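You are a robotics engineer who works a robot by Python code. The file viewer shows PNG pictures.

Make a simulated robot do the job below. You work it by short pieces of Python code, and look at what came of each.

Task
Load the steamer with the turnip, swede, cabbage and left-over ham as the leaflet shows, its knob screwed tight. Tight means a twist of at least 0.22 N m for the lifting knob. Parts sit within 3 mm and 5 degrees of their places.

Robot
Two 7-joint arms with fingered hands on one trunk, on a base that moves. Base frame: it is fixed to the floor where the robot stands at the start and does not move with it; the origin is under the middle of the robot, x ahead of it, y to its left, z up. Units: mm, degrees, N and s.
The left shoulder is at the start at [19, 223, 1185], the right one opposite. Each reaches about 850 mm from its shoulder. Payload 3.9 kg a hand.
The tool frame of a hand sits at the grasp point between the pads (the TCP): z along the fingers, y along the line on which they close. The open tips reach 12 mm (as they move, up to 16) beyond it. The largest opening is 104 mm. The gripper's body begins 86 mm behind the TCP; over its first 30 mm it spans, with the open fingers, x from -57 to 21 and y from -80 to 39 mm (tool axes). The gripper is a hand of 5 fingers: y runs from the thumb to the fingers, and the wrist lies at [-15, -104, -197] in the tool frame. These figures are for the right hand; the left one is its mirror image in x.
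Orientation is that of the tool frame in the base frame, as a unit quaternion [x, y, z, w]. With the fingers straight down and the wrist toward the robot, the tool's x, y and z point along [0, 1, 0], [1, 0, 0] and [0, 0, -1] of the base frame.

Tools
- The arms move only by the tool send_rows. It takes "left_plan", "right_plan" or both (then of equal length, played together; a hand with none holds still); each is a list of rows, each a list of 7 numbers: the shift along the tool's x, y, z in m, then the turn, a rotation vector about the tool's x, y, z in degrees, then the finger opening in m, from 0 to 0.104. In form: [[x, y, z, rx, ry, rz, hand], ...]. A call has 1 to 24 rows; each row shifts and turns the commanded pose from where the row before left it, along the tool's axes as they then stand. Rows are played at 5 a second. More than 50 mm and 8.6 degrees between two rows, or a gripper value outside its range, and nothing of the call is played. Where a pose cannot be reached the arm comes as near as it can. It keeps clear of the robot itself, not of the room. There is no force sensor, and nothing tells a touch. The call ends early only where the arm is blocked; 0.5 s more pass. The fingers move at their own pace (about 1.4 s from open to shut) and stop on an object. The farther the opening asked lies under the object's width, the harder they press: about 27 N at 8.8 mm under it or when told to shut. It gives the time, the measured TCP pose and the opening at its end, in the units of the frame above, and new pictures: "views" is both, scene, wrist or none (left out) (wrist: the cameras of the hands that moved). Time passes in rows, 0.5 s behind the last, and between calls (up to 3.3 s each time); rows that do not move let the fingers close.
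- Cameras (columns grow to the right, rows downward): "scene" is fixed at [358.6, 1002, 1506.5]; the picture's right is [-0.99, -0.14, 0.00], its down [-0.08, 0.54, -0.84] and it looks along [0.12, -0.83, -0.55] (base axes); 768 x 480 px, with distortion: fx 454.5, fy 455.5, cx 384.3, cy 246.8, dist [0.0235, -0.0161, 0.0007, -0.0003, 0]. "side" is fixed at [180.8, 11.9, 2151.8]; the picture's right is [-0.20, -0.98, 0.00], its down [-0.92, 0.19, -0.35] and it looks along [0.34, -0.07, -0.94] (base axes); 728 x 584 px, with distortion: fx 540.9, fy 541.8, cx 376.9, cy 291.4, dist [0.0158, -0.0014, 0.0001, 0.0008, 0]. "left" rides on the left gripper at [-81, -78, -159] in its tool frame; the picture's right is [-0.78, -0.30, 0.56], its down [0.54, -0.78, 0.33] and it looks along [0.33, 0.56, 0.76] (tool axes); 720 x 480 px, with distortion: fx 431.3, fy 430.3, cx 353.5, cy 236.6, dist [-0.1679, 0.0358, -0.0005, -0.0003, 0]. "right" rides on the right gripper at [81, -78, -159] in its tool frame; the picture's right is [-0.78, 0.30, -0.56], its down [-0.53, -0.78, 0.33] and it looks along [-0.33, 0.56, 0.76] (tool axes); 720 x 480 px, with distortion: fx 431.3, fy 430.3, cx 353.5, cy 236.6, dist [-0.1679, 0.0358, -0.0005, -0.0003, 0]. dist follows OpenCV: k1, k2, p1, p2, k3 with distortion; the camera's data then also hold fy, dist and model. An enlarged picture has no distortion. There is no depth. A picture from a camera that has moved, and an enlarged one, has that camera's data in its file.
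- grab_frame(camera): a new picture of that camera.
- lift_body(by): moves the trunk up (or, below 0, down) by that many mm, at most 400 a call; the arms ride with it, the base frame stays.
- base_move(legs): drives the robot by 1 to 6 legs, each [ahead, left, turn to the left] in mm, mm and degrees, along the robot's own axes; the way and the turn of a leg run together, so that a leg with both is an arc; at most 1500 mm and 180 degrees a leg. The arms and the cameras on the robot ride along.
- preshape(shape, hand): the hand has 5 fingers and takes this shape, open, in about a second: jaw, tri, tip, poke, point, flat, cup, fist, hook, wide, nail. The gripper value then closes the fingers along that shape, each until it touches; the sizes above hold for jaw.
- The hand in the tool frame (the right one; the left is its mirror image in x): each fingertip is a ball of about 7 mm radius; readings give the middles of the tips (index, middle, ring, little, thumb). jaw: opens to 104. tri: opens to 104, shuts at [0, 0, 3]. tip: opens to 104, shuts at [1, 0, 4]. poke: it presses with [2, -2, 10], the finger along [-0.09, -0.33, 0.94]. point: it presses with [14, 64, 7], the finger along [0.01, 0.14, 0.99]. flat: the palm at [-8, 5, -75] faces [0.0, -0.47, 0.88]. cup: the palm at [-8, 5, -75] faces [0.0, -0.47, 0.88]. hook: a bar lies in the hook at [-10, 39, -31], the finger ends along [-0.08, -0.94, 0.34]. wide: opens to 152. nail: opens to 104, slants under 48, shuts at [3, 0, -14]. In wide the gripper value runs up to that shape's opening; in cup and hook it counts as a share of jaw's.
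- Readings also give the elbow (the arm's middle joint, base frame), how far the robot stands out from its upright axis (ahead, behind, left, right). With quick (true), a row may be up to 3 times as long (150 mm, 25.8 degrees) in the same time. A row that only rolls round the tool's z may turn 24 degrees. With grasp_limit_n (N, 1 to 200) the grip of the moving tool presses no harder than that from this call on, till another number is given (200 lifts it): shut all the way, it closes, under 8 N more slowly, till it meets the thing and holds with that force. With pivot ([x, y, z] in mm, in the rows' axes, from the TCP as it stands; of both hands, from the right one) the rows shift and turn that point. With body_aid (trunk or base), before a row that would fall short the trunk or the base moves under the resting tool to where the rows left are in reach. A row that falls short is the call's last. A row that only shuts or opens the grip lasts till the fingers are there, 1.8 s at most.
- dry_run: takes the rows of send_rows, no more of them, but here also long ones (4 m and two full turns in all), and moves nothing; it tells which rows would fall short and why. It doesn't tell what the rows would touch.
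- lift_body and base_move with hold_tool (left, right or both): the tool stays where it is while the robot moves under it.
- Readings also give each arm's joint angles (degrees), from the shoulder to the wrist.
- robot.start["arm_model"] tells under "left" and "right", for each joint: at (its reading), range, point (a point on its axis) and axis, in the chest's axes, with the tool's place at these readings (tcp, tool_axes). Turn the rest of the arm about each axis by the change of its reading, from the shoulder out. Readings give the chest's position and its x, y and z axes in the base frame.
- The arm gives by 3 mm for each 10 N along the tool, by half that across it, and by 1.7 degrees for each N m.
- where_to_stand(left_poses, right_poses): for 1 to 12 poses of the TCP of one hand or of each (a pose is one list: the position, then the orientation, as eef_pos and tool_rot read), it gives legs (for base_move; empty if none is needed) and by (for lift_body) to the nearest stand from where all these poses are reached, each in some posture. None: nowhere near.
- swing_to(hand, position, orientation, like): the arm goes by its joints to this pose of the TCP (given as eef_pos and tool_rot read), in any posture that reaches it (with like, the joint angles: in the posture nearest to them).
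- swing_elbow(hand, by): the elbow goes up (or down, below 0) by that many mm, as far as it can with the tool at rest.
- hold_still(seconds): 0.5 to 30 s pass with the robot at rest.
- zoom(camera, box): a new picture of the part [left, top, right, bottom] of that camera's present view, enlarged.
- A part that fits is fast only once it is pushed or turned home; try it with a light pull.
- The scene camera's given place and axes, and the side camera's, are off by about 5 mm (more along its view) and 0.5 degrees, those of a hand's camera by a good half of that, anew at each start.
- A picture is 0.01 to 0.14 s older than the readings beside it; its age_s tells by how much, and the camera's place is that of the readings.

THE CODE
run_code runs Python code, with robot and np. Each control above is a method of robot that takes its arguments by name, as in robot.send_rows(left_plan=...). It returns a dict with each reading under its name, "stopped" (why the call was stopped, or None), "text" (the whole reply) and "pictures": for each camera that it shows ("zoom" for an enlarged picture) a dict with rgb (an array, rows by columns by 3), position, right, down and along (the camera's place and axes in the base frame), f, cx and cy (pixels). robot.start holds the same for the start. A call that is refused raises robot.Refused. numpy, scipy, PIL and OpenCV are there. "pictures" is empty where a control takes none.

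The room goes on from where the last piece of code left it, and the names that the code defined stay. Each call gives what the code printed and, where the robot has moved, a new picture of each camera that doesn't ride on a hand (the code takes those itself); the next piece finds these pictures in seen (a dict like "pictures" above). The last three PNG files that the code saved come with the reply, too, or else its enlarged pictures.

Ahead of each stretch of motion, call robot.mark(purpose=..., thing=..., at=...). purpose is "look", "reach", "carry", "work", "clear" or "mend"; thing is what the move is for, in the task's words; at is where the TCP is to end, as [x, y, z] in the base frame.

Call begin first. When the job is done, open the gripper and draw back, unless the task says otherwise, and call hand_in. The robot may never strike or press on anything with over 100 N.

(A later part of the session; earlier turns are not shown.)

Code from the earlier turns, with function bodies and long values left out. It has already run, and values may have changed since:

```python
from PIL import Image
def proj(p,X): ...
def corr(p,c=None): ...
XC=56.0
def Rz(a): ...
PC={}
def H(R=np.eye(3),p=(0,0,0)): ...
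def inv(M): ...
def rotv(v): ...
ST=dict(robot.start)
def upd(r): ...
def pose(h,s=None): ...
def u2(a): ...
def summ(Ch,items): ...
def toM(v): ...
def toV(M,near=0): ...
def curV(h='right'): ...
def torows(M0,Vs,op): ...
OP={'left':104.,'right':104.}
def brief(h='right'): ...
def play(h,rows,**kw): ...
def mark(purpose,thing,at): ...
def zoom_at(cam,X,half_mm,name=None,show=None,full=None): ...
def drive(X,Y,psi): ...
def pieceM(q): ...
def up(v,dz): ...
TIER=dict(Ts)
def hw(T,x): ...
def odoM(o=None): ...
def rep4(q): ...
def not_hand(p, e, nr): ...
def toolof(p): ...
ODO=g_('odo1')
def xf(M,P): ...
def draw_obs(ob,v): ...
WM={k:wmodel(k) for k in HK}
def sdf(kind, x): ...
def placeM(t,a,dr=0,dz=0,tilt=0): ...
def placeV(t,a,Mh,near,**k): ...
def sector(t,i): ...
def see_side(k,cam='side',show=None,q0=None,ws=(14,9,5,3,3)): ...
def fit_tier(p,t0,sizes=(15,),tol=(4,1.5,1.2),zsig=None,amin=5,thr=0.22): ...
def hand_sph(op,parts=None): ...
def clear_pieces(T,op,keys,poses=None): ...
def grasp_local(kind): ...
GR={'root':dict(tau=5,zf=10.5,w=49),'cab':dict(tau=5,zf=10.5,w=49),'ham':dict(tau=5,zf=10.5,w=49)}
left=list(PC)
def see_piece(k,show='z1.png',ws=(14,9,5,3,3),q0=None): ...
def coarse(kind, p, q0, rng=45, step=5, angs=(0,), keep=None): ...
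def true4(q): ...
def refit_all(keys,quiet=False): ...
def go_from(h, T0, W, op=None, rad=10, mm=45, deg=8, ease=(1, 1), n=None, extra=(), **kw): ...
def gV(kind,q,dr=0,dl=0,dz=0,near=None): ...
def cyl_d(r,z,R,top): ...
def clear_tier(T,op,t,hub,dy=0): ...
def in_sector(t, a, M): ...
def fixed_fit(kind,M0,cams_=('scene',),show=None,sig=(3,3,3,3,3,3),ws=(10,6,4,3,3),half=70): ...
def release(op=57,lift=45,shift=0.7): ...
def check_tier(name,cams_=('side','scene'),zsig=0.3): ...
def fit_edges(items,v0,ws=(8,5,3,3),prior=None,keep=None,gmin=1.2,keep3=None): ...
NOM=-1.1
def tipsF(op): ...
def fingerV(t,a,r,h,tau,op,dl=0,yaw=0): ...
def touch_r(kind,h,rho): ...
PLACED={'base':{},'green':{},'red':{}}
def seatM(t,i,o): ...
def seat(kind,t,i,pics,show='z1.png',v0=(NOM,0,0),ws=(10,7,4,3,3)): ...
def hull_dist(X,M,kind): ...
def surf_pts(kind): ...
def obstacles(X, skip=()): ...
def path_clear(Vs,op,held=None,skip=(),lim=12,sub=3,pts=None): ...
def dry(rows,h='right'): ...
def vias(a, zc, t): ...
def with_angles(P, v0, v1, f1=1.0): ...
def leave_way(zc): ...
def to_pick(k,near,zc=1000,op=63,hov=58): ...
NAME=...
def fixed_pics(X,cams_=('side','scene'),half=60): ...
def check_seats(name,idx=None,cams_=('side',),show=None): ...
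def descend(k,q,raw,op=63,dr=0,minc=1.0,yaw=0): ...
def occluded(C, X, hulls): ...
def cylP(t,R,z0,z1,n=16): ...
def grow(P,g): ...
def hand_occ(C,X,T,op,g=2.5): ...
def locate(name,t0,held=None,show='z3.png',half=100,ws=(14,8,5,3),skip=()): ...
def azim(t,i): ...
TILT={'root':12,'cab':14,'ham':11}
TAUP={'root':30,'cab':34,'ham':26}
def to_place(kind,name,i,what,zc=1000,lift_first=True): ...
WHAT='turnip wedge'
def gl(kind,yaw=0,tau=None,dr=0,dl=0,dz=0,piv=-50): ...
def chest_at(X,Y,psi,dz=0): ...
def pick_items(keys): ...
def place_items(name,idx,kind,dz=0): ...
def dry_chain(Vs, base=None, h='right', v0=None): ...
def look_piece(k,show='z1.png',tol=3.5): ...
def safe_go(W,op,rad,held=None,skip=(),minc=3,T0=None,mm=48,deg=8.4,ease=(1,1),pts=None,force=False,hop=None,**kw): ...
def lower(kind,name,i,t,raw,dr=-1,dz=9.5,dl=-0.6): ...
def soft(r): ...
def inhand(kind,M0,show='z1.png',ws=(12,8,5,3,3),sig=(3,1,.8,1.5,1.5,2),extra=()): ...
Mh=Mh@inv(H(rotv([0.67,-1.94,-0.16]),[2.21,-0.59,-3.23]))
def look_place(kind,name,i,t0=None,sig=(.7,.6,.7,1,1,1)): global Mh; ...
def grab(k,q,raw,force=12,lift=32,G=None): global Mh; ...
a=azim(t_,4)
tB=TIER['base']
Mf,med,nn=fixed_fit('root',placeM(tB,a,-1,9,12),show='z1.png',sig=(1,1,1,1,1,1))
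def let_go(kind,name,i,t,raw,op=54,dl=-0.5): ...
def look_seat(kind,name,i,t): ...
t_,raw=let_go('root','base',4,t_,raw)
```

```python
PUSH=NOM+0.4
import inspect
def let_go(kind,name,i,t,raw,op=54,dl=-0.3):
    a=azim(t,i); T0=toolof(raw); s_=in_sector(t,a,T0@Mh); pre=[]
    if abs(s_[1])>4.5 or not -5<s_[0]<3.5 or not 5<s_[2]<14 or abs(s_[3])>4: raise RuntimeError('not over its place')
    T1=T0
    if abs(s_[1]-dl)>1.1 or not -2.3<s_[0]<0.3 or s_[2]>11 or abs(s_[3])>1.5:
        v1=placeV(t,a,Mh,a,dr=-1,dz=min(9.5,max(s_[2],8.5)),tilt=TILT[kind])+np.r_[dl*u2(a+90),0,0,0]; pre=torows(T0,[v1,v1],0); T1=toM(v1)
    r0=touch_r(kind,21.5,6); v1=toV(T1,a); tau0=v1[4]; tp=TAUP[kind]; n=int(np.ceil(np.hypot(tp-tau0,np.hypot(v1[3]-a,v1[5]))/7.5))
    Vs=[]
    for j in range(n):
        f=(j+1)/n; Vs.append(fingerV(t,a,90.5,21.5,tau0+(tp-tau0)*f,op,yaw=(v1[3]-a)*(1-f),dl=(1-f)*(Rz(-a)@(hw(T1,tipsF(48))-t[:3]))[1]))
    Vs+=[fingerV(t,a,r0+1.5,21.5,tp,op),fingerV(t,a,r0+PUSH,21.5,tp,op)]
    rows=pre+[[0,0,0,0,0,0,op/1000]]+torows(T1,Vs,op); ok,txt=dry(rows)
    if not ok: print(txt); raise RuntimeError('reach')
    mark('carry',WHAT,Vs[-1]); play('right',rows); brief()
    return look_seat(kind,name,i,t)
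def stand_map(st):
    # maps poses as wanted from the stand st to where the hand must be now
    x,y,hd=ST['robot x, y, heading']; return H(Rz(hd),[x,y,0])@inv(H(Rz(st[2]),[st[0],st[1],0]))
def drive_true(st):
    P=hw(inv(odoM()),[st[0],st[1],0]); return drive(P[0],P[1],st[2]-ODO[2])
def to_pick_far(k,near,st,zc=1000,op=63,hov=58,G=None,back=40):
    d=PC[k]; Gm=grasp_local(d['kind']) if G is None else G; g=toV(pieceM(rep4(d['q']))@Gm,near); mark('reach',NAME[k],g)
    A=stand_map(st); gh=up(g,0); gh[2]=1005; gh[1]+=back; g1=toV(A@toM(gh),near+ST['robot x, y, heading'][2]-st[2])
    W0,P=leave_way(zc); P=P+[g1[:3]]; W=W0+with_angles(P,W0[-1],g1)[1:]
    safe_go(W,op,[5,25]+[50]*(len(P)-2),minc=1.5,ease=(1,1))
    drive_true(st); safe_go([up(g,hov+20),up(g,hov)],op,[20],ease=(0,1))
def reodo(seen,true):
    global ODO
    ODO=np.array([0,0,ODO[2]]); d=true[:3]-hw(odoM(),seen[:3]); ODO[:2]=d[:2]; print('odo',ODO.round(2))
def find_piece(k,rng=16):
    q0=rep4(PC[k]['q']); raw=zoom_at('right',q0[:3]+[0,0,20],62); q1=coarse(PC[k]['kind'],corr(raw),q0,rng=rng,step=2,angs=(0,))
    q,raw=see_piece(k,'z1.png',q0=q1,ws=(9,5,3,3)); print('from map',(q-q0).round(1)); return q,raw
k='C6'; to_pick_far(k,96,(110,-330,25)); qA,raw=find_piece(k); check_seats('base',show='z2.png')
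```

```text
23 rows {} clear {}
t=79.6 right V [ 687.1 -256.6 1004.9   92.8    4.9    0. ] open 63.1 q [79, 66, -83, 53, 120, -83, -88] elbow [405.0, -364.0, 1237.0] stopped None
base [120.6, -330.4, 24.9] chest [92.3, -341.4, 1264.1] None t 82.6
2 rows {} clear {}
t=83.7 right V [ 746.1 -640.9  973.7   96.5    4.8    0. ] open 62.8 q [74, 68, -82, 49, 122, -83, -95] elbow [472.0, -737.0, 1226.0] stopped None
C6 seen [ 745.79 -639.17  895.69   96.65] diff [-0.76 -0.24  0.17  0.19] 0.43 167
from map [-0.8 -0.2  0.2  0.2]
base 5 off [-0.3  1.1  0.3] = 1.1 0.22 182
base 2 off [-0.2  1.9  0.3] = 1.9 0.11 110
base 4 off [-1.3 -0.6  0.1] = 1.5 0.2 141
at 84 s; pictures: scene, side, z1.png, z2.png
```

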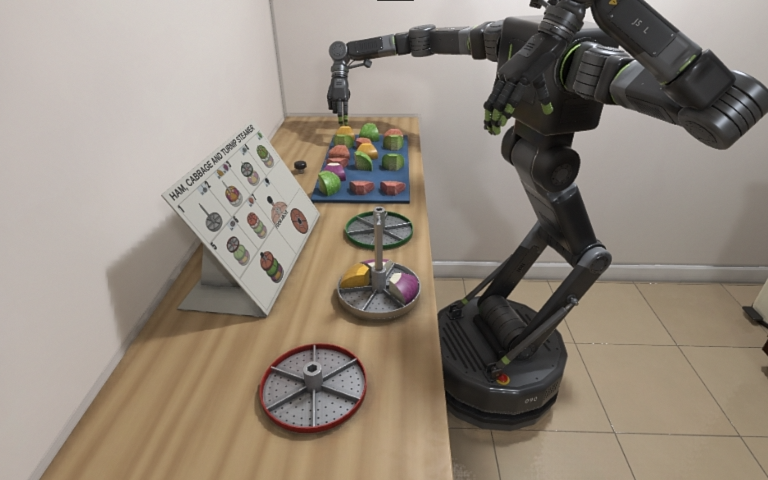

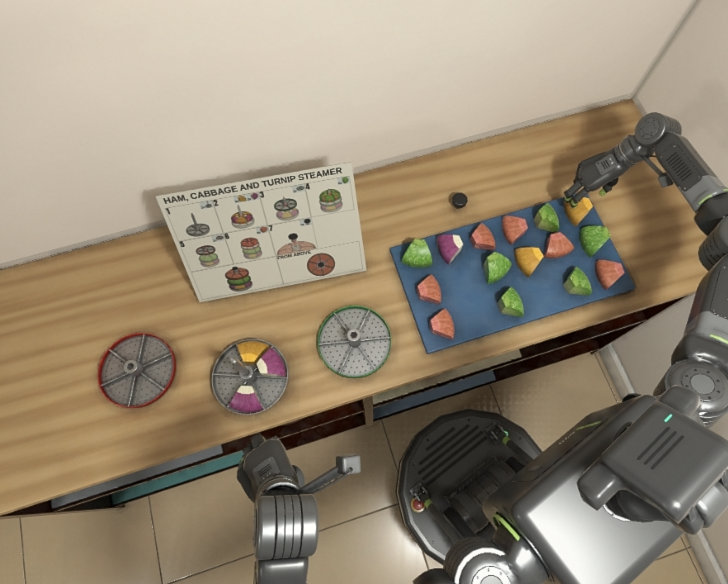

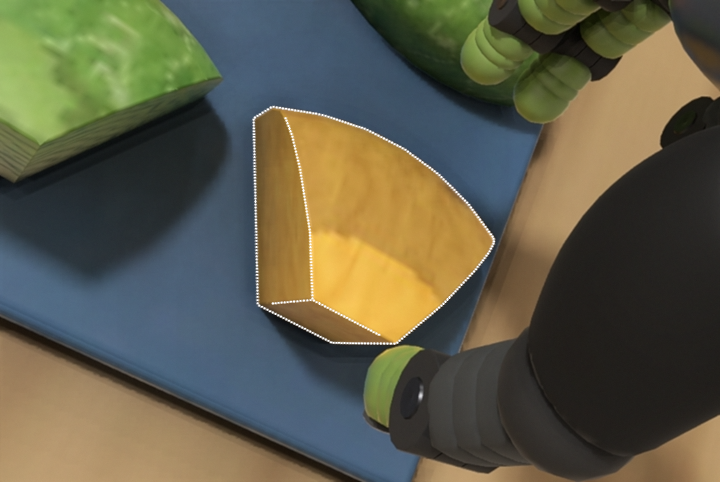

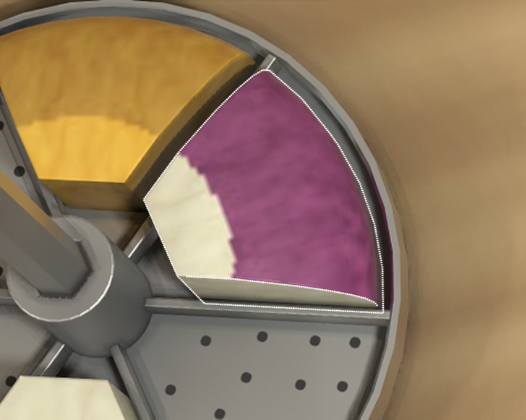

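```python
def grab(k,q,raw,force=12,lift=32,G=None):
    global Mh
    kind=PC[k]['kind']; T0=toolof(raw); g=toV(pieceM(q)@(grasp_local(kind) if G is None else G),curV()[3]); e=toV(T0,g[3])-g; rows=[]; eL=Rz(-g[3])@e[:3]
    if abs(eL[0])>3.5 or abs(eL[1])>5 or abs(e[2])>4 or abs(e[3])>6: raise RuntimeError('off')
    if abs(eL[1])>1.5 or abs(e[2])>1.2 or abs(e[3])>2.5: rows=torows(T0,[g],OP['right']); T0=toM(g)
    play('right',rows+[[0,0,0,0,0,0,0.]],grasp_limit_n=force); w=ST['right_opening']; print('shut on',w)
    if not 44<w<55: raise RuntimeError('width')
    c=curV(); mark('carry',NAME[k],up(c,lift))
    play('right',torows(toM(c),[up(c,z) for z in ([5,16,lift] if lift<50 else [5,18,45,lift-12,lift])],0)); brief()
    if ST['right_opening']<42: raise RuntimeError('lost')
    left.remove(k); Mh,raw=inhand(kind,inv(T0)@pieceM(q)@H(np.eye(3),[-1.5,0,0]),'z2.png'); return Mh
GR['root']['zf']=10.0
q2,raw2=descend(k,qA,raw); grab(k,q2,raw2,lift=85)
t=rep4(TIER['base']); mark('carry','swede wedge',placeV(t,azim(t,3),Mh,225,dr=-1,dz=9.5,tilt=12))
drive_true((80,-40,35)); brief()
if ST['right_opening']<42: raise RuntimeError('lost')
to_place('root','base',3,'swede wedge',lift_first=False); t_,raw=look_place('root','base',3,sig=(.8,.7,1.2,1.5,1.5,1))
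```

```text
4 rows {} clear {'C6': (3.1, 'index', 2.3), 'C5': (4.7, 'middle', 3.0)}
t=85.0 right V [ 745.4 -639.4  912.9   96.4    4.8    0. ] open 62.8 q [66, 64, -80, 44, 125, -78, -101] elbow [476.0, -721.0, 1203.0] stopped None
C6 seen [ 747.48 -640.59  895.78   96.62] diff [ 1.69 -1.42  0.09 -0.03] 0.48 146
hand off [-0.6 -0.3 -0.7 -0.2 -0.   0.2]
shut on 48.1
t=87.6 right V [ 744.7 -640.   996.8   96.5    4.9    0.1] open 46.3 q [76, 69, -81, 51, 121, -85, -93] elbow [469.0, -737.0, 1236.0] stopped None
in hand shift [-1.2  0.6  0.3 -0.7  0.  -1. ] 0.29 153 tips r,y,z [[87.3, 8.8, 10.5], [87.1, -9.2, 9.6], [24.6, 0.1, 16.9]] dist [5.  4.9 4.5]
base [55.1, -43.8, 35.1] chest [30.6, -61.1, 1263.5] None t 90.2
t=90.2 right V [ 725.5 -243.2  997.   106.8    5.3    0.1] open 46.7 q [76, 69, -81, 51, 120, -85, -93] elbow [474.0, -392.0, 1234.0] stopped None
17 rows {} clear {'base2': (11.4, 'held', 16.0), 'base4': (11.8, 'held', 16.0)}
t=94.5 right V [434.6 194.  959.6 226.7  17.2   1. ] open 46.0 q [80, 10, -91, 73, 96, -98, -127] elbow [474.0, -68.0, 1211.0] stopped None
in hand shift [-0.3  0.1  0.1  1.5  0.7 -0.1] 0.39 148 tips r,y,z [[87.1, 10.2, 10.2], [87.3, -8.9, 10.2], [24.7, 0.2, 16.8]] dist [4.9 5.  4.4]
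tier [482.78 241.77 895.3   15.63] diff [ 0.7 -0.4 -0.6  0. ] dots 13 edges 201 med 0.27
wedge in sector [ 5.5 -0.3 41.3 -0.1 13.   1.4]
at 95 s; pictures: scene, side, z1.png, z2.png, z3.png
```

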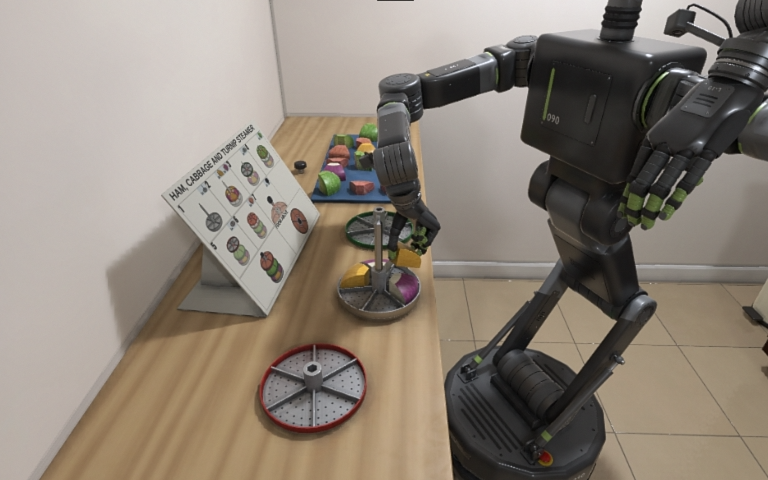

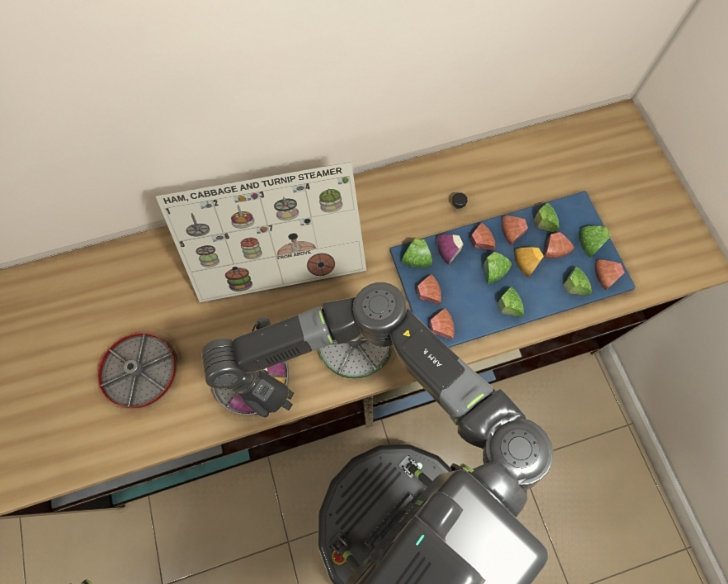

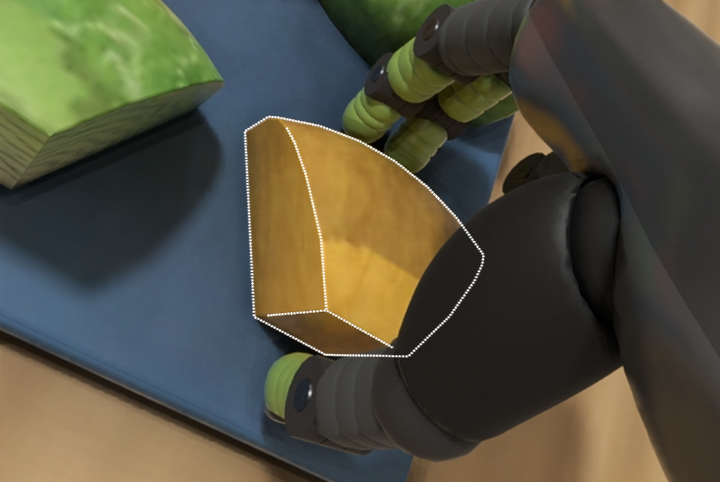

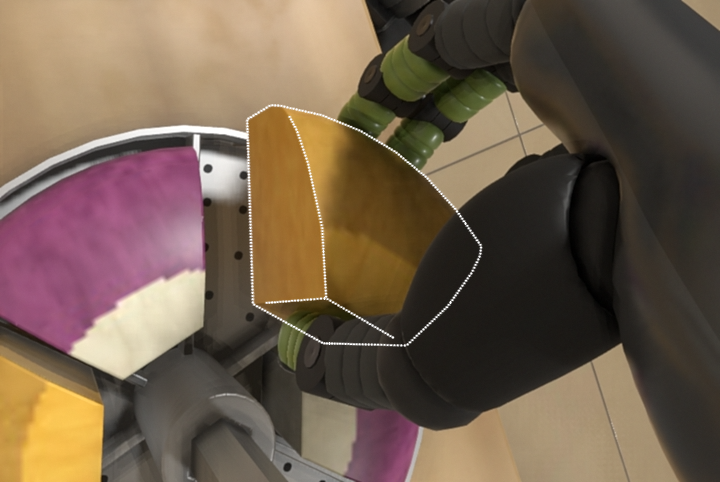

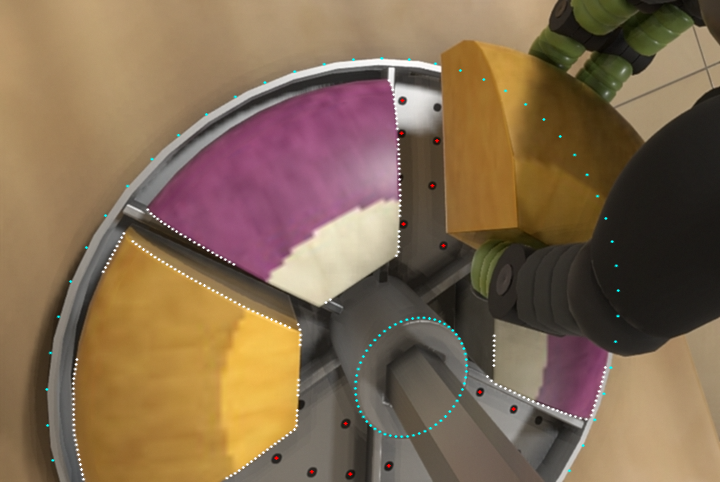

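```python
def drive(X,Y,psi):
    x,y,h=ST['robot x, y, heading']; dp=psi-h; d=Rz(-h-dp/2)@[X-x,Y-y,0]/np.sinc(np.radians(dp)/2/np.pi)
    r=upd(robot.base_move(legs=[[float(d[0]),float(d[1]),float(dp)]])); print('base',ST['robot x, y, heading'],ST['stopped'],'t',ST['time'])
    if ST['stopped']: raise RuntimeError('base stopped')
    return r
WHAT='swede wedge'
t_,raw=lower('root','base',3,t_,raw,dl=-0.3); t_,raw=let_go('root','base',3,t_,raw)
for st in [(55,-44,35),(80,-40,35),(80,-40,40)]: print(st,summ(chest_at(*st),pick_items(['C2','B4'])+place_items('base',[0,1],'root')))
```

```text
{'hub': (2.9, 'thumb'), 'post': (4.6, 'wrist'), 'rim': (0.1, 'middle')}
t=95.5 right V [440.2 199.5 927.5 226.7  15.8  -0.2] open 46.0 q [77, 8, -91, 67, 95, -96, -132] elbow [467.0, -58.0, 1192.0] stopped None
in hand shift [-0.   0.3  0.   0.2  0.   0.2] 0.36 140 tips r,y,z [[87.2, 9.8, 10.1], [87.3, -9.3, 10.2], [24.7, 0.1, 16.7]] dist [4.9 5.  4.3]
tier [482.88 243.22 895.62  15.54] diff [ 0.1  1.5  0.3 -0.1] dots 4 edges 182 med 0.29
wedge in sector [-0.7  0.5 10.6  0.4 11.6  0.5]
t=97.4 right V [442.5 199.7 939.4 225.5  30.2  -0.3] open 54.9 q [80, 15, -94, 84, 86, -86, -121] elbow [488.0, -91.0, 1206.0] stopped None
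tier [483.25 241.65 895.38  15.65] diff [ 0.4 -1.6 -0.2  0.1] dots 13 edges 191 med 0.26
seated off [-0.4  0.2  0.3] 0.36 62 tips [[86.0, 9.3, 22.0], [86.0, -8.2, 20.9], [27.3, 1.3, 57.0]]
(55, -44, 35) C2:28/-93 B4:17/-117 s0:17/24 s1:13/-27 h0:29/39 h1:25/-21
(80, -40, 35) C2:30/-89 B4:18/-114 s0:21/32 s1:16/-20 h0:31/45 h1:26/-15
(80, -40, 40) C2:29/-88 B4:15/-114 s0:30/37 s1:24/-15 h0:34/48 h1:33/-11
at 97 s; pictures: scene, side, z2.png, z3.png, z1.png
```

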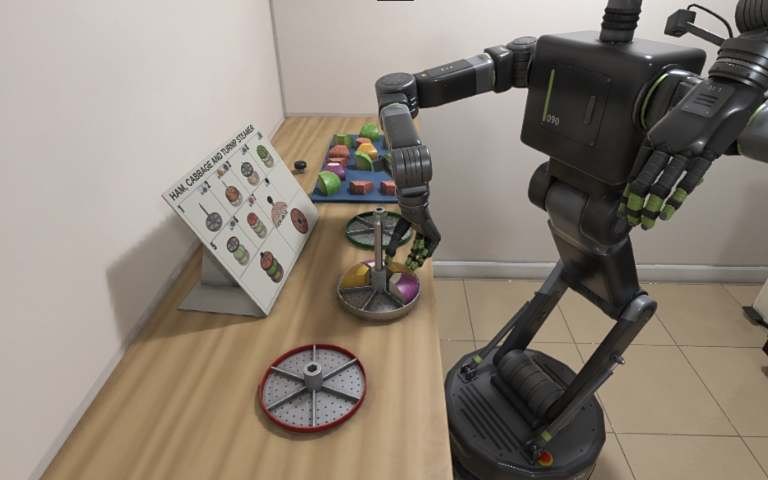

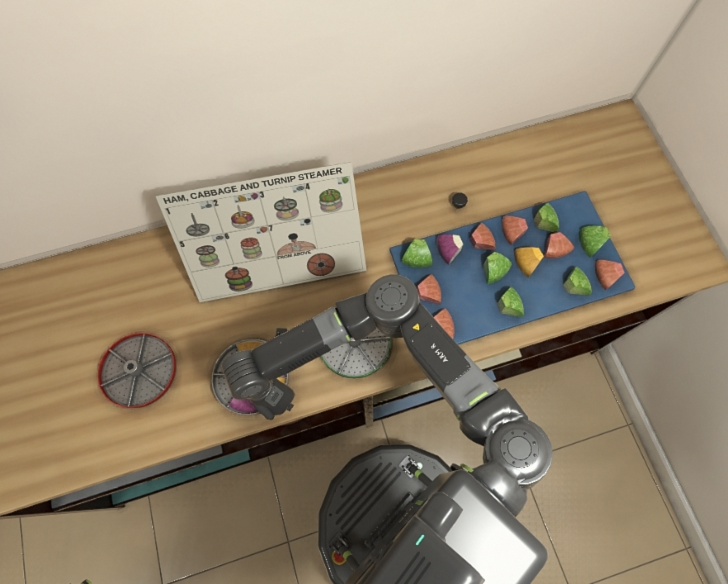

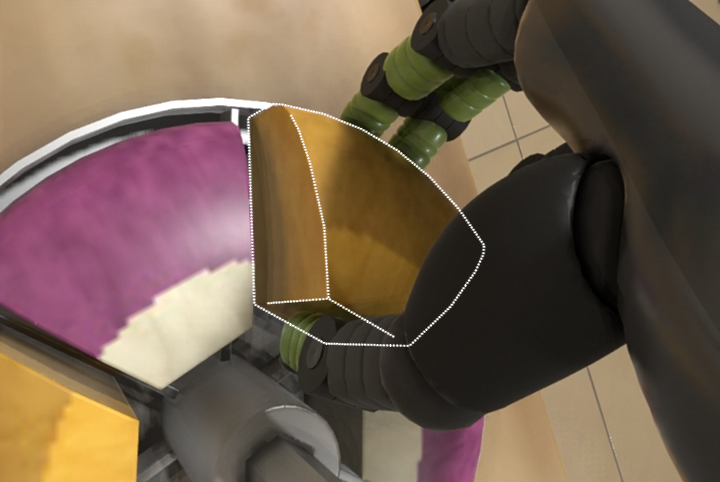

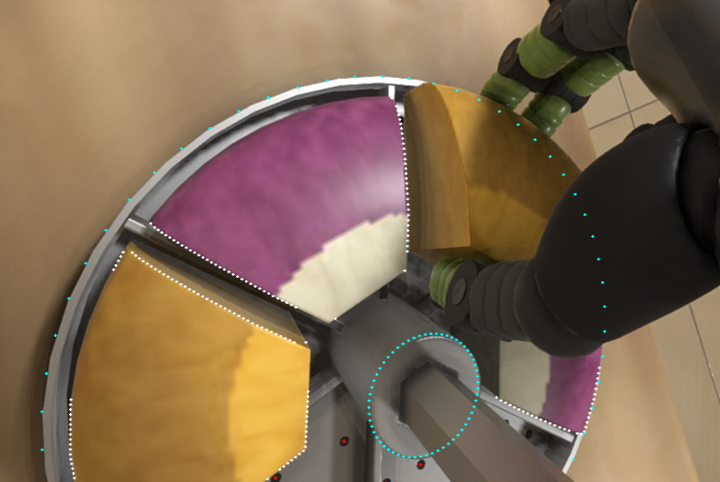

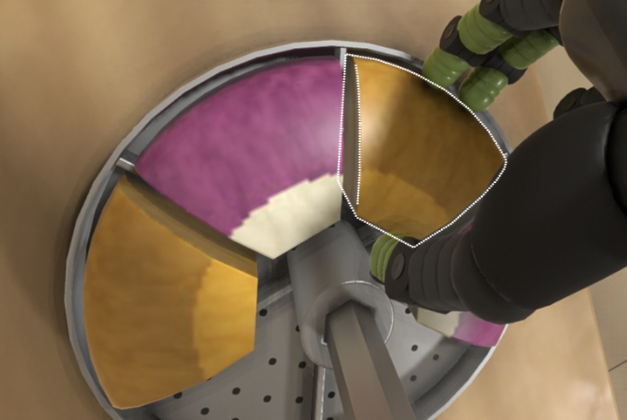

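```python
def to_pick(k,near,zc=1000,op=63,hov=58,G=None):
    d=PC[k]; Gm=grasp_local(d['kind']) if G is None else G; g=toV(pieceM(rep4(d['q']))@Gm,near); mark('reach',NAME[k],g)
    W0,P=leave_way(zc); P=P+[np.r_[g[:2],max(zc,g[2]+hov+25)]]
    W=W0+with_angles(P,W0[-1],g)[1:]+[up(g,hov)]
    return safe_go(W,op,[5,25]+[50]*(len(P)-2)+[30],minc=1.5,ease=(1,2))
def descend(k,q,raw,op=63,minc=1.0,G=None):
    kind=PC[k]['kind']; Gm=grasp_local(kind) if G is None else G; reodo(q,PC[k]['q']); g=toV(pieceM(q)@Gm,curV()[3]); mark('reach',NAME[k],g)
    safe_go([up(g,38),g],op,[10],T0=toolof(raw),mm=24 if G is None else 17,ease=(0,2),minc=minc,hop=op-.7)
    q2,raw2=see_piece(k,'z1.png',q0=q); print('hand off',(toV(toolof(raw2),g[3])-toV(pieceM(q2)@Gm,g[3])).round(1)); return q2,raw2
k='C2'; G=gl('root',-10,2,-0.3,-2); print(clear_pieces(pieceM(PC[k]['q'])@G,58.5,left))
to_pick(k,90,op=59,G=G); check_seats('base')
qA,raw=look_piece(k); q2,raw2=descend(k,qA,raw,op=59,minc=-0.5,G=G)
```

```text
{'C1': (1.2, 'middle'), 'C2': (0.6, 'index'), 'C3': (6.4, 'thumb'), 'floor': 3.7}
20 rows {} clear {}
t=102.6 right V [ 716.9 -290.   968.8   89.3    1.8   -0.2] open 59.2 q [68, 79, -80, 58, 129, -72, -86] elbow [435.0, -441.0, 1236.0] stopped None
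base 5 off [-0.3  1.1  0.2] = 1.1 0.29 189
base 2 off [-0.2  1.9  0.3] = 1.9 0.14 108
base 4 off [-1.3 -0.7 -0. ] = 1.5 0.15 144
base 3 off [0.3 0.7 0.4] = 0.8 0.12 69
C2 seen [ 707.05 -289.51  895.28   99.49] diff [-0.28 -0.19 -0.24  0.15] 0.3 214
odo [-1.07  2.38  0.03]
5 rows {} clear {'C1': (1.2, 'middle', 4.0), 'C2': (0.5, 'index', 4.0), 'C3': (6.5, 'thumb', 4.0)}
t=103.9 right V [ 717.5 -289.7  911.2   89.3    2.2    0.2] open 59.2 q [62, 74, -83, 52, 134, -67, -93] elbow [447.0, -420.0, 1215.0] stopped None
C2 seen [ 707.73 -290.4   896.05   99.36] diff [ 0.68 -0.89  0.77 -0.13] 0.21 160
hand off [ 0.6  0.9 -0.8 -0.1  0.2  0.2]
at 104 s; pictures: scene, side, z1.png
```

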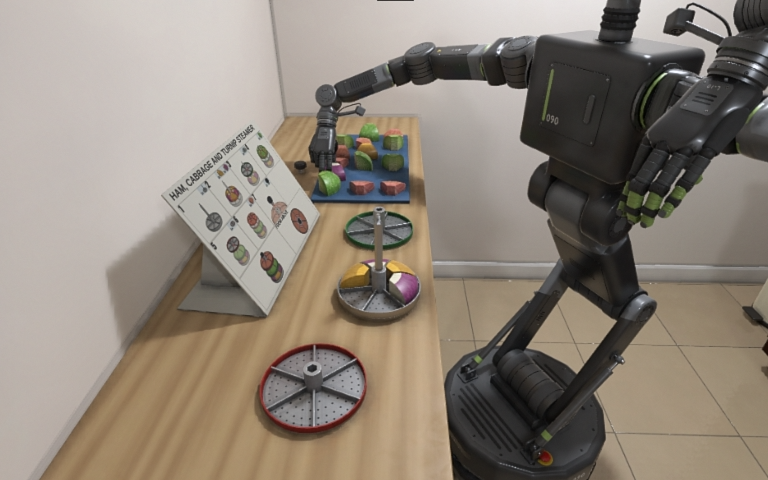

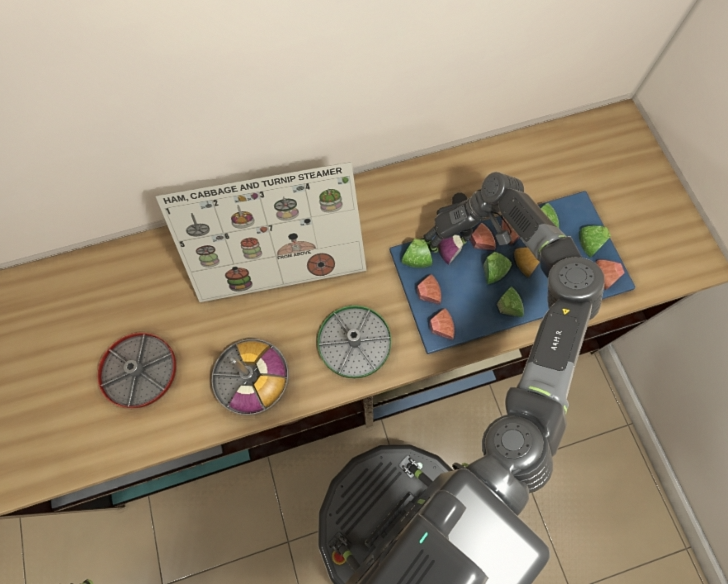

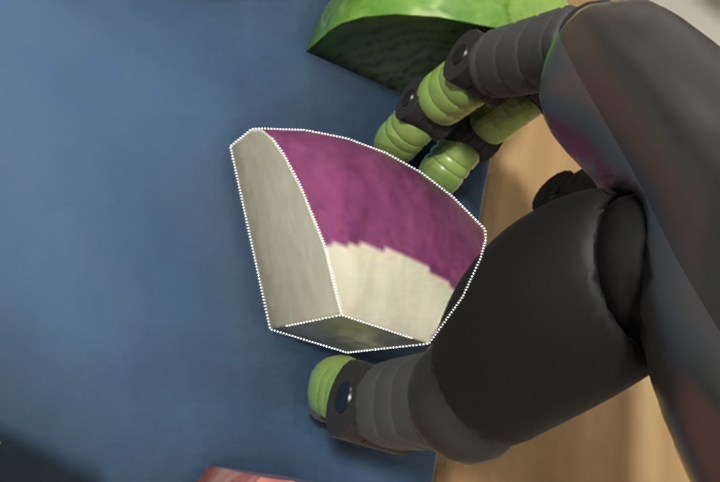

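```python
grab(k,q2,raw2,force=10,G=G); print(toV(inv(Mh),0))
```

```text
shut on 47.5
t=106.4 right V [ 718.2 -289.9  943.7   89.3    2.2    0.1] open 47.5 q [65, 77, -82, 55, 131, -70, -89] elbow [442.0, -428.0, 1228.0] stopped None
in hand shift [-0.4  1.1  0.2 -0.3  0.6 -1.1] 0.28 182 tips r,y,z [[87.4, -8.2, 10.2], [84.7, -25.1, 10.7], [24.4, -6.6, 12.8]] dist [5.  5.5 4.6]
[  0.49 -12.32  14.77  -8.96   1.69   0.64]
at 106 s; pictures: scene, side, z2.png
```

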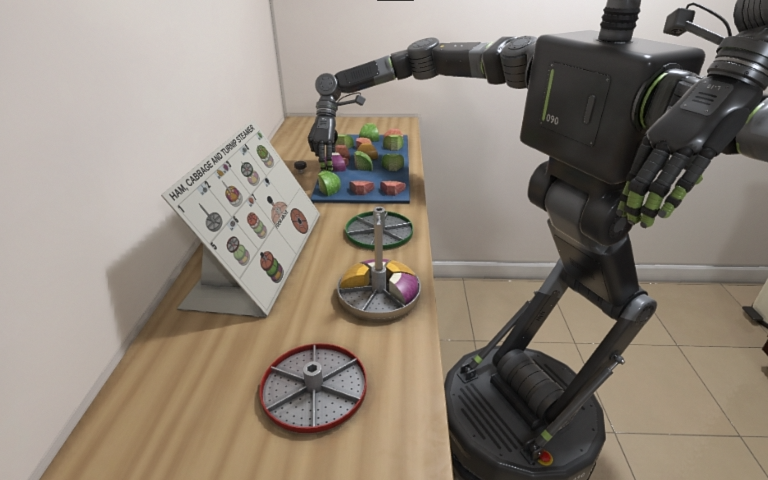

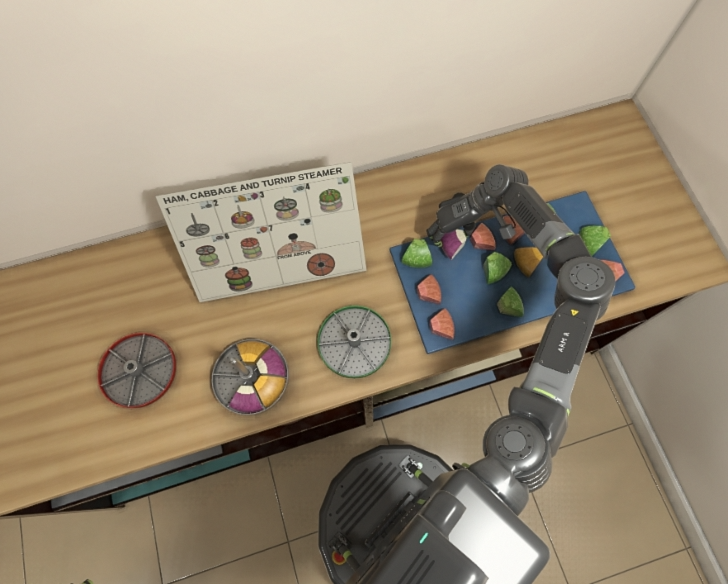

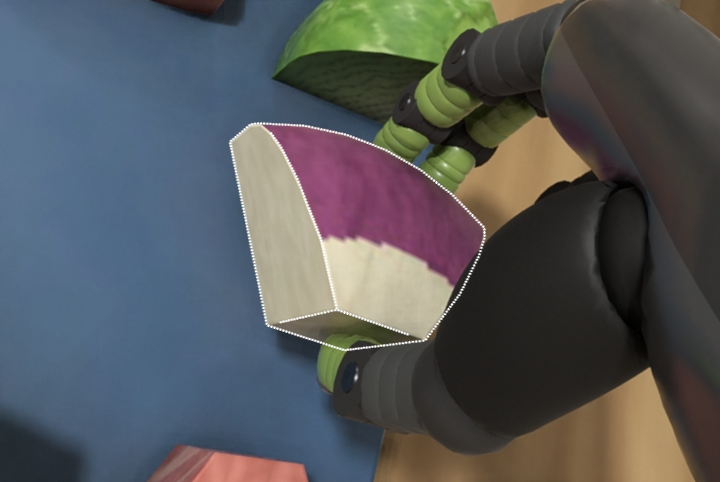

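```python
TAUH={'root':17,'cab':19,'ham':16}
def set_tilt(kind): TILT[kind]=float(TAUH[kind]-toV(inv(Mh),0)[4]); print('tilt',round(TILT[kind],1))
set_tilt('root'); t=rep4(TIER['base']); print(clear_tier(placeM(t,azim(t,0),-1,9.5,TILT['root'])@inv(Mh),48.5,t,52.3,-1.2))
WHAT='turnip wedge'; to_place('root','base',0,WHAT); t_,raw=look_place('root','base',0,sig=(.8,.8,1,3,1.5,2))
```

```text
tilt 15.3
{'hub': (3.7, 'thumb'), 'post': (6.1, 'wrist'), 'rim': (-0.2, 'index')}
16 rows {} clear {}
t=110.7 right V [534.7 281.1 958.2  36.8  16.9  -1.8] open 47.3 q [82, 7, -92, 58, 68, -71, 53] elbow [469.0, -53.0, 1218.0] stopped None
in hand shift [ 0.1 -0.3 -0.6 -0.9  0.4 -0.2] 0.37 172 tips r,y,z [[87.3, -7.9, 10.9], [84.7, -24.8, 11.1], [24.3, -6.6, 13.2]] dist [4.9 5.4 4.8]
tier [482.62 243.39 895.77  15.74] diff [ 0.8  1.4 -0.2  0.1] dots 18 edges 179 med 0.22
wedge in sector [ 1.9  0.5 39.8  0.  15.8 -0.8]
at 111 s; pictures: scene, side, z2.png, z3.png
```

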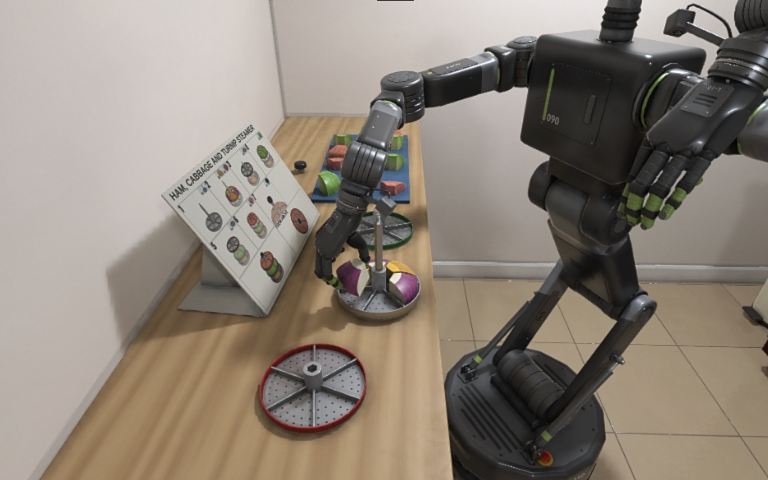

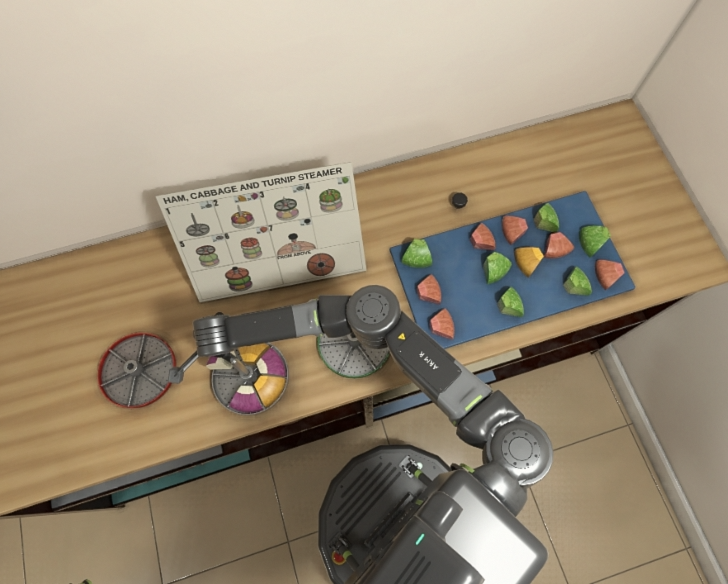

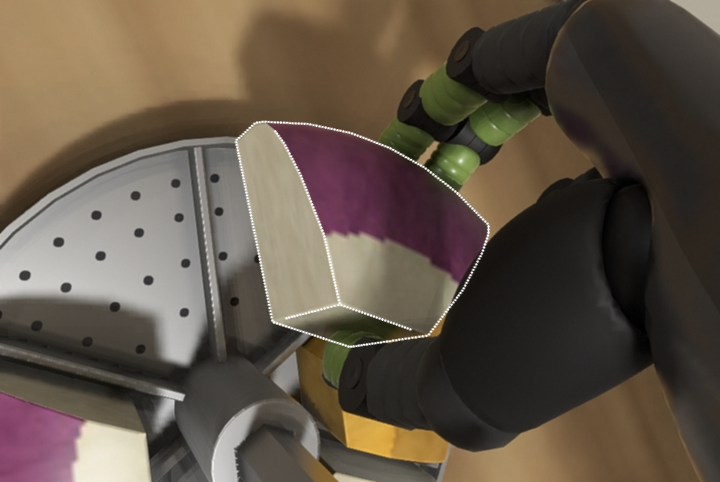

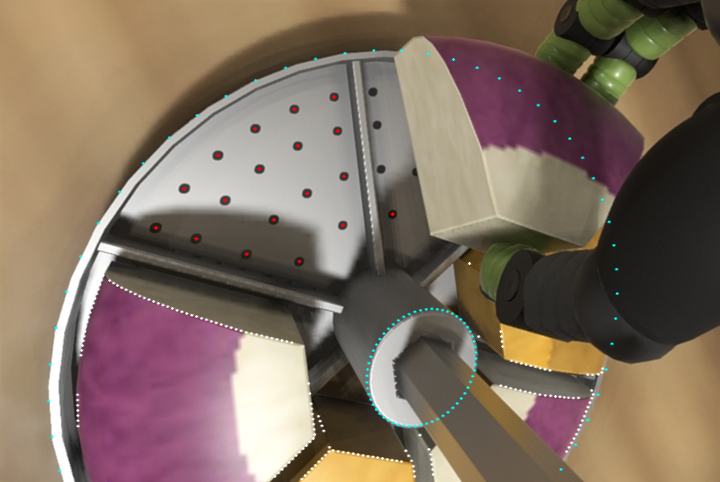

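```python
set_tilt('root'); t_,raw=lower('root','base',0,t_,raw,dl=-0.3); t_,raw=let_go('root','base',0,t_,raw); check_seats('base',[0],('scene','side'),'z3.png')
```

```text
tilt 15.5
{'hub': (3.9, 'thumb'), 'post': (7.3, 'wrist'), 'rim': (0.5, 'index')}
t=111.7 right V [532.7 278.3 927.   36.4  16.6  -1.2] open 47.3 q [79, 8, -93, 58, 65, -68, 55] elbow [468.0, -56.0, 1204.0] stopped None
in hand shift [ 0.1 -0.  -0.1 -0.1 -0.1 -0. ] 0.39 159 tips r,y,z [[87.2, -7.9, 10.9], [84.6, -24.8, 11.1], [24.2, -6.6, 13.3]] dist [4.8 5.3 4.9]
tier [482.93 244.08 895.36  15.76] diff [ 0.3  0.7 -0.4  0. ] dots 17 edges 145 med 0.22
wedge in sector [-1.  -1.3  9.5 -0.3 15.2 -0.2]
t=114.2 right V [523.6 285.9 938.6  45.5  30.1  -0.3] open 54.1 q [79, -5, -87, 31, 78, -76, 26] elbow [420.0, 4.0, 1204.0] stopped None
tier [482.56 245.06 896.04  15.69] diff [-0.4  1.   0.7 -0.1] dots 17 edges 234 med 0.26
seated off [ 0.8 -1.4 -1.7] 0.35 77 tips [[87.1, 9.5, 21.1], [86.5, -9.3, 22.1], [27.7, 0.9, 56.7]]
base 0 off [ 1.2 -1.2 -0.9] = 1.7 0.29 212
at 114 s; pictures: scene, side, z2.png, z1.png, z3.png
```

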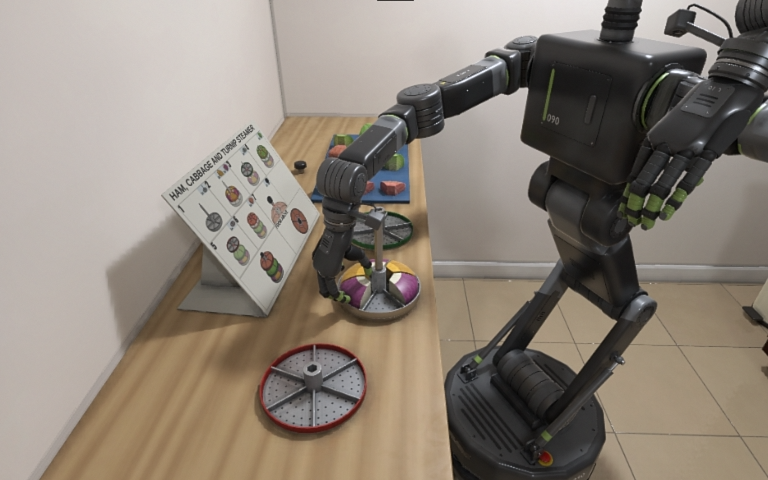

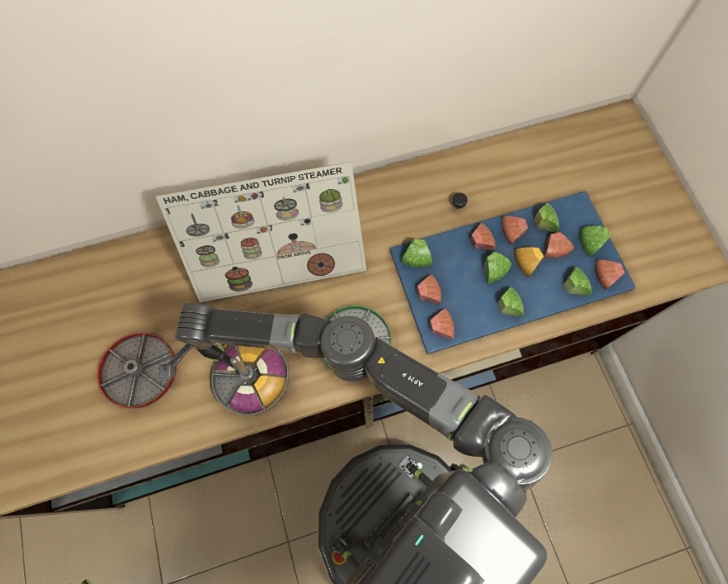

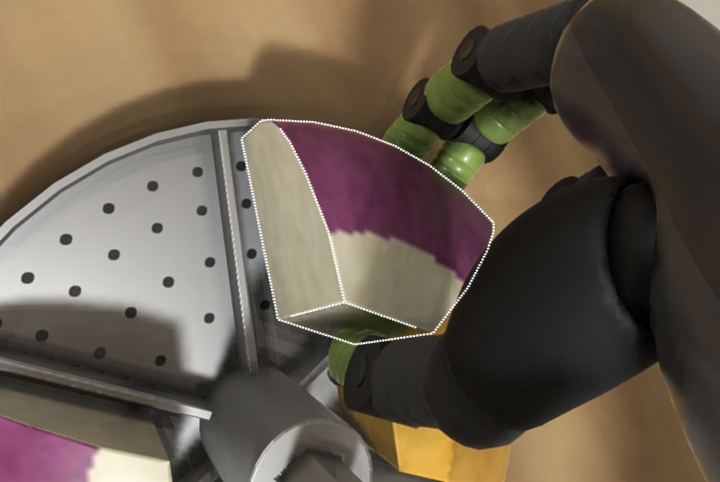

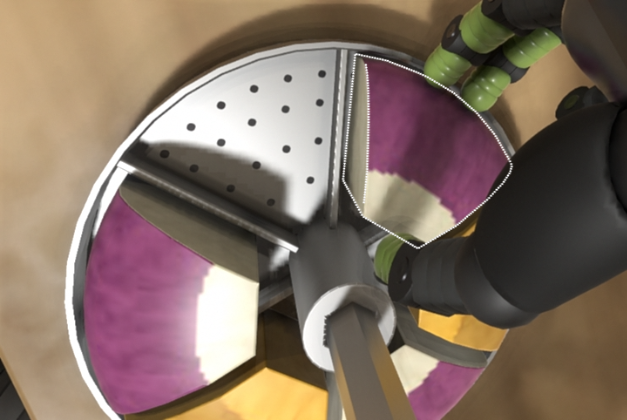

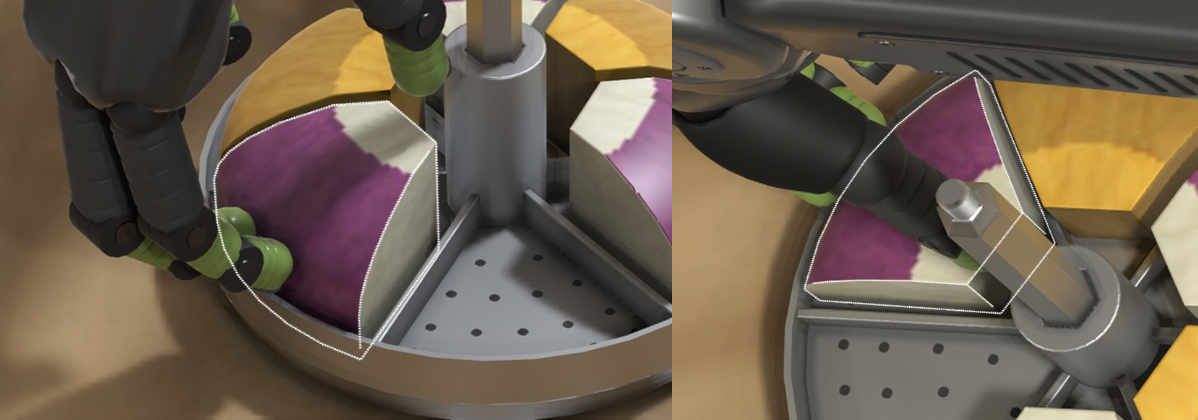

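```python
k='B4'; refit_all(['B3','B4','B5','C1','C3'])
for G_ in [(10,7,1,-2),(11,7,1,-3),(12,7,1.2,-4)]: print(G_,clear_pieces(pieceM(PC[k]['q'])@gl('root',*G_),58,left))
G=gl('root',11,7,1,-3)
to_pick(k,113,op=58,G=G); check_seats('base',[0])
qA,raw=look_piece(k); q2,raw2=descend(k,qA,raw,op=58,minc=-0.5,G=G)
```

```text
(10, 7, 1, -2) {'B3': (1.6, 'middle'), 'B4': (1.6, 'index'), 'B5': (0.5, 'thumb'), 'floor': 3.3}
(11, 7, 1, -3) {'B3': (2.1, 'middle'), 'B4': (1.5, 'index'), 'B5': (0.4, 'thumb'), 'floor': 3.3}
(12, 7, 1.2, -4) {'B3': (2.6, 'middle'), 'B4': (1.6, 'thumb'), 'B5': (0.8, 'thumb'), 'floor': 3.3}
20 rows {} clear {}
t=119.4 right V [ 629.9 -475.7  968.9  113.4    7.    -0.2] open 57.4 q [63, 91, -84, 51, 130, -90, -125] elbow [393.0, -485.0, 1259.0] stopped None
base 0 off [ 1.2 -1.3 -1. ] = 1.8 0.27 130
B4 seen [ 635.2  -474.84  895.66  102.86] diff [-0.12 -0.17  0.14  0.5 ] 0.32 136
odo [-0.95  2.55  0.03]
5 rows {} clear {'B4': (1.1, 'index', 3.0), 'B3': (2.7, 'middle', 4.0), 'B5': (0.5, 'thumb', 4.0)}
t=120.9 right V [ 628.6 -477.2  914.1  113.9    6.8   -0.1] open 57.4 q [56, 87, -89, 46, 138, -84, -132] elbow [405.0, -473.0, 1243.0] stopped None
B4 seen [ 634.85 -475.35  895.92  102.6 ] diff [-0.35 -0.51  0.27 -0.27] 0.27 96
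hand off [-0.   0.4 -0.6  0.3 -0.2 -0.1]
at 121 s; pictures: scene, side, z1.png
```

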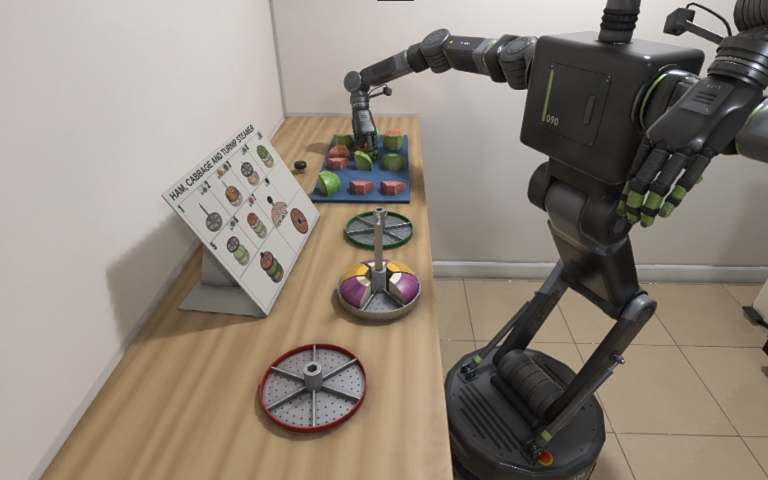

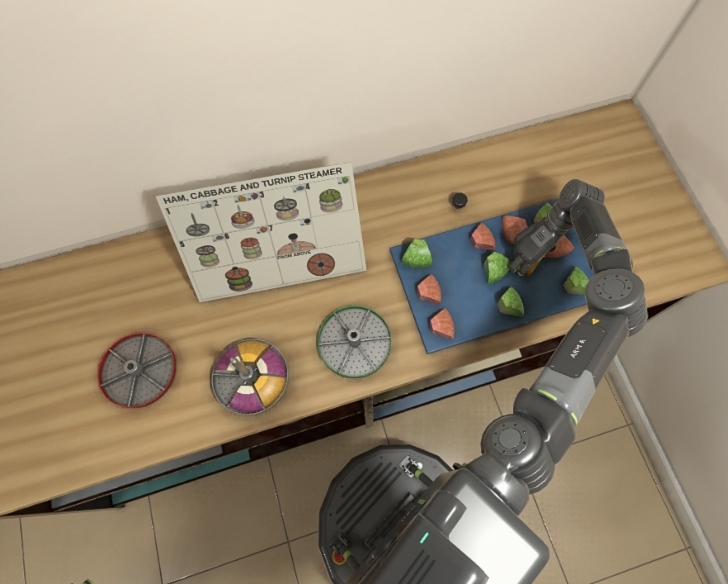

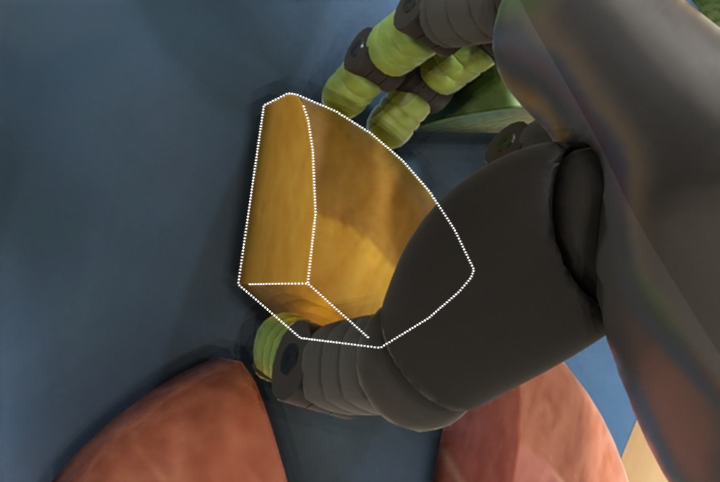

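```python
grab(k,q2,raw2,force=10,G=G); print(toV(inv(Mh),0)); set_tilt('root')
t=rep4(TIER['base']); print(clear_tier(placeM(t,azim(t,1),-1,9.5,TILT['root'])@inv(Mh),48.5,t,52.3,-1.2))
WHAT='swede wedge'; to_place('root','base',1,WHAT); t_,raw=look_place('root','base',1,sig=(.8,.8,1,3,1.5,2))
```

```text
shut on 48.3
t=123.4 right V [ 627.9 -476.   948.3  113.8    6.9   -0.1] open 48.3 q [59, 90, -86, 50, 133, -87, -128] elbow [393.0, -478.0, 1254.0] stopped None
in hand shift [ 1.1  0.1 -0.   1.6  1.2  0.5] 0.25 108 tips r,y,z [[85.7, 21.6, 10.3], [88.5, 4.1, 10.9], [24.2, 0.7, 18.0]] dist [5.7 5.8 4.9]
[ 0.82  7.09 17.81 10.66  5.98 -1.88]
tilt 11.0
{'hub': (2.4, 'thumb'), 'post': (7.8, 'thumb'), 'rim': (0.8, 'middle')}
22 rows {} clear {'base2': (11.8, 'held', 21.0), 'base0': (12.0, 'held', 21.0)}
t=129.1 right V [455.1 301.9 958.1 116.8  16.8   0.5] open 48.3 q [77, 2, -81, 54, 85, -72, -32] elbow [449.0, -29.0, 1188.0] stopped None
in hand shift [-0.2 -0.3 -0.8  1.5  0.4 -0.7] 0.21 141 tips r,y,z [[85.4, 23.0, 10.9], [88.5, 5.1, 11.8], [24.2, 2.2, 19.0]] dist [5.7 5.9 4.9]
tier [482.05 242.52 894.97  15.71] diff [ 0.4  0.7 -1.   0.1] dots 4 edges 267 med 0.3
wedge in sector [ 3.   1.3 39.2 -0.7 11.7  1.4]
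at 129 s; pictures: scene, side, z2.png, z3.png
```

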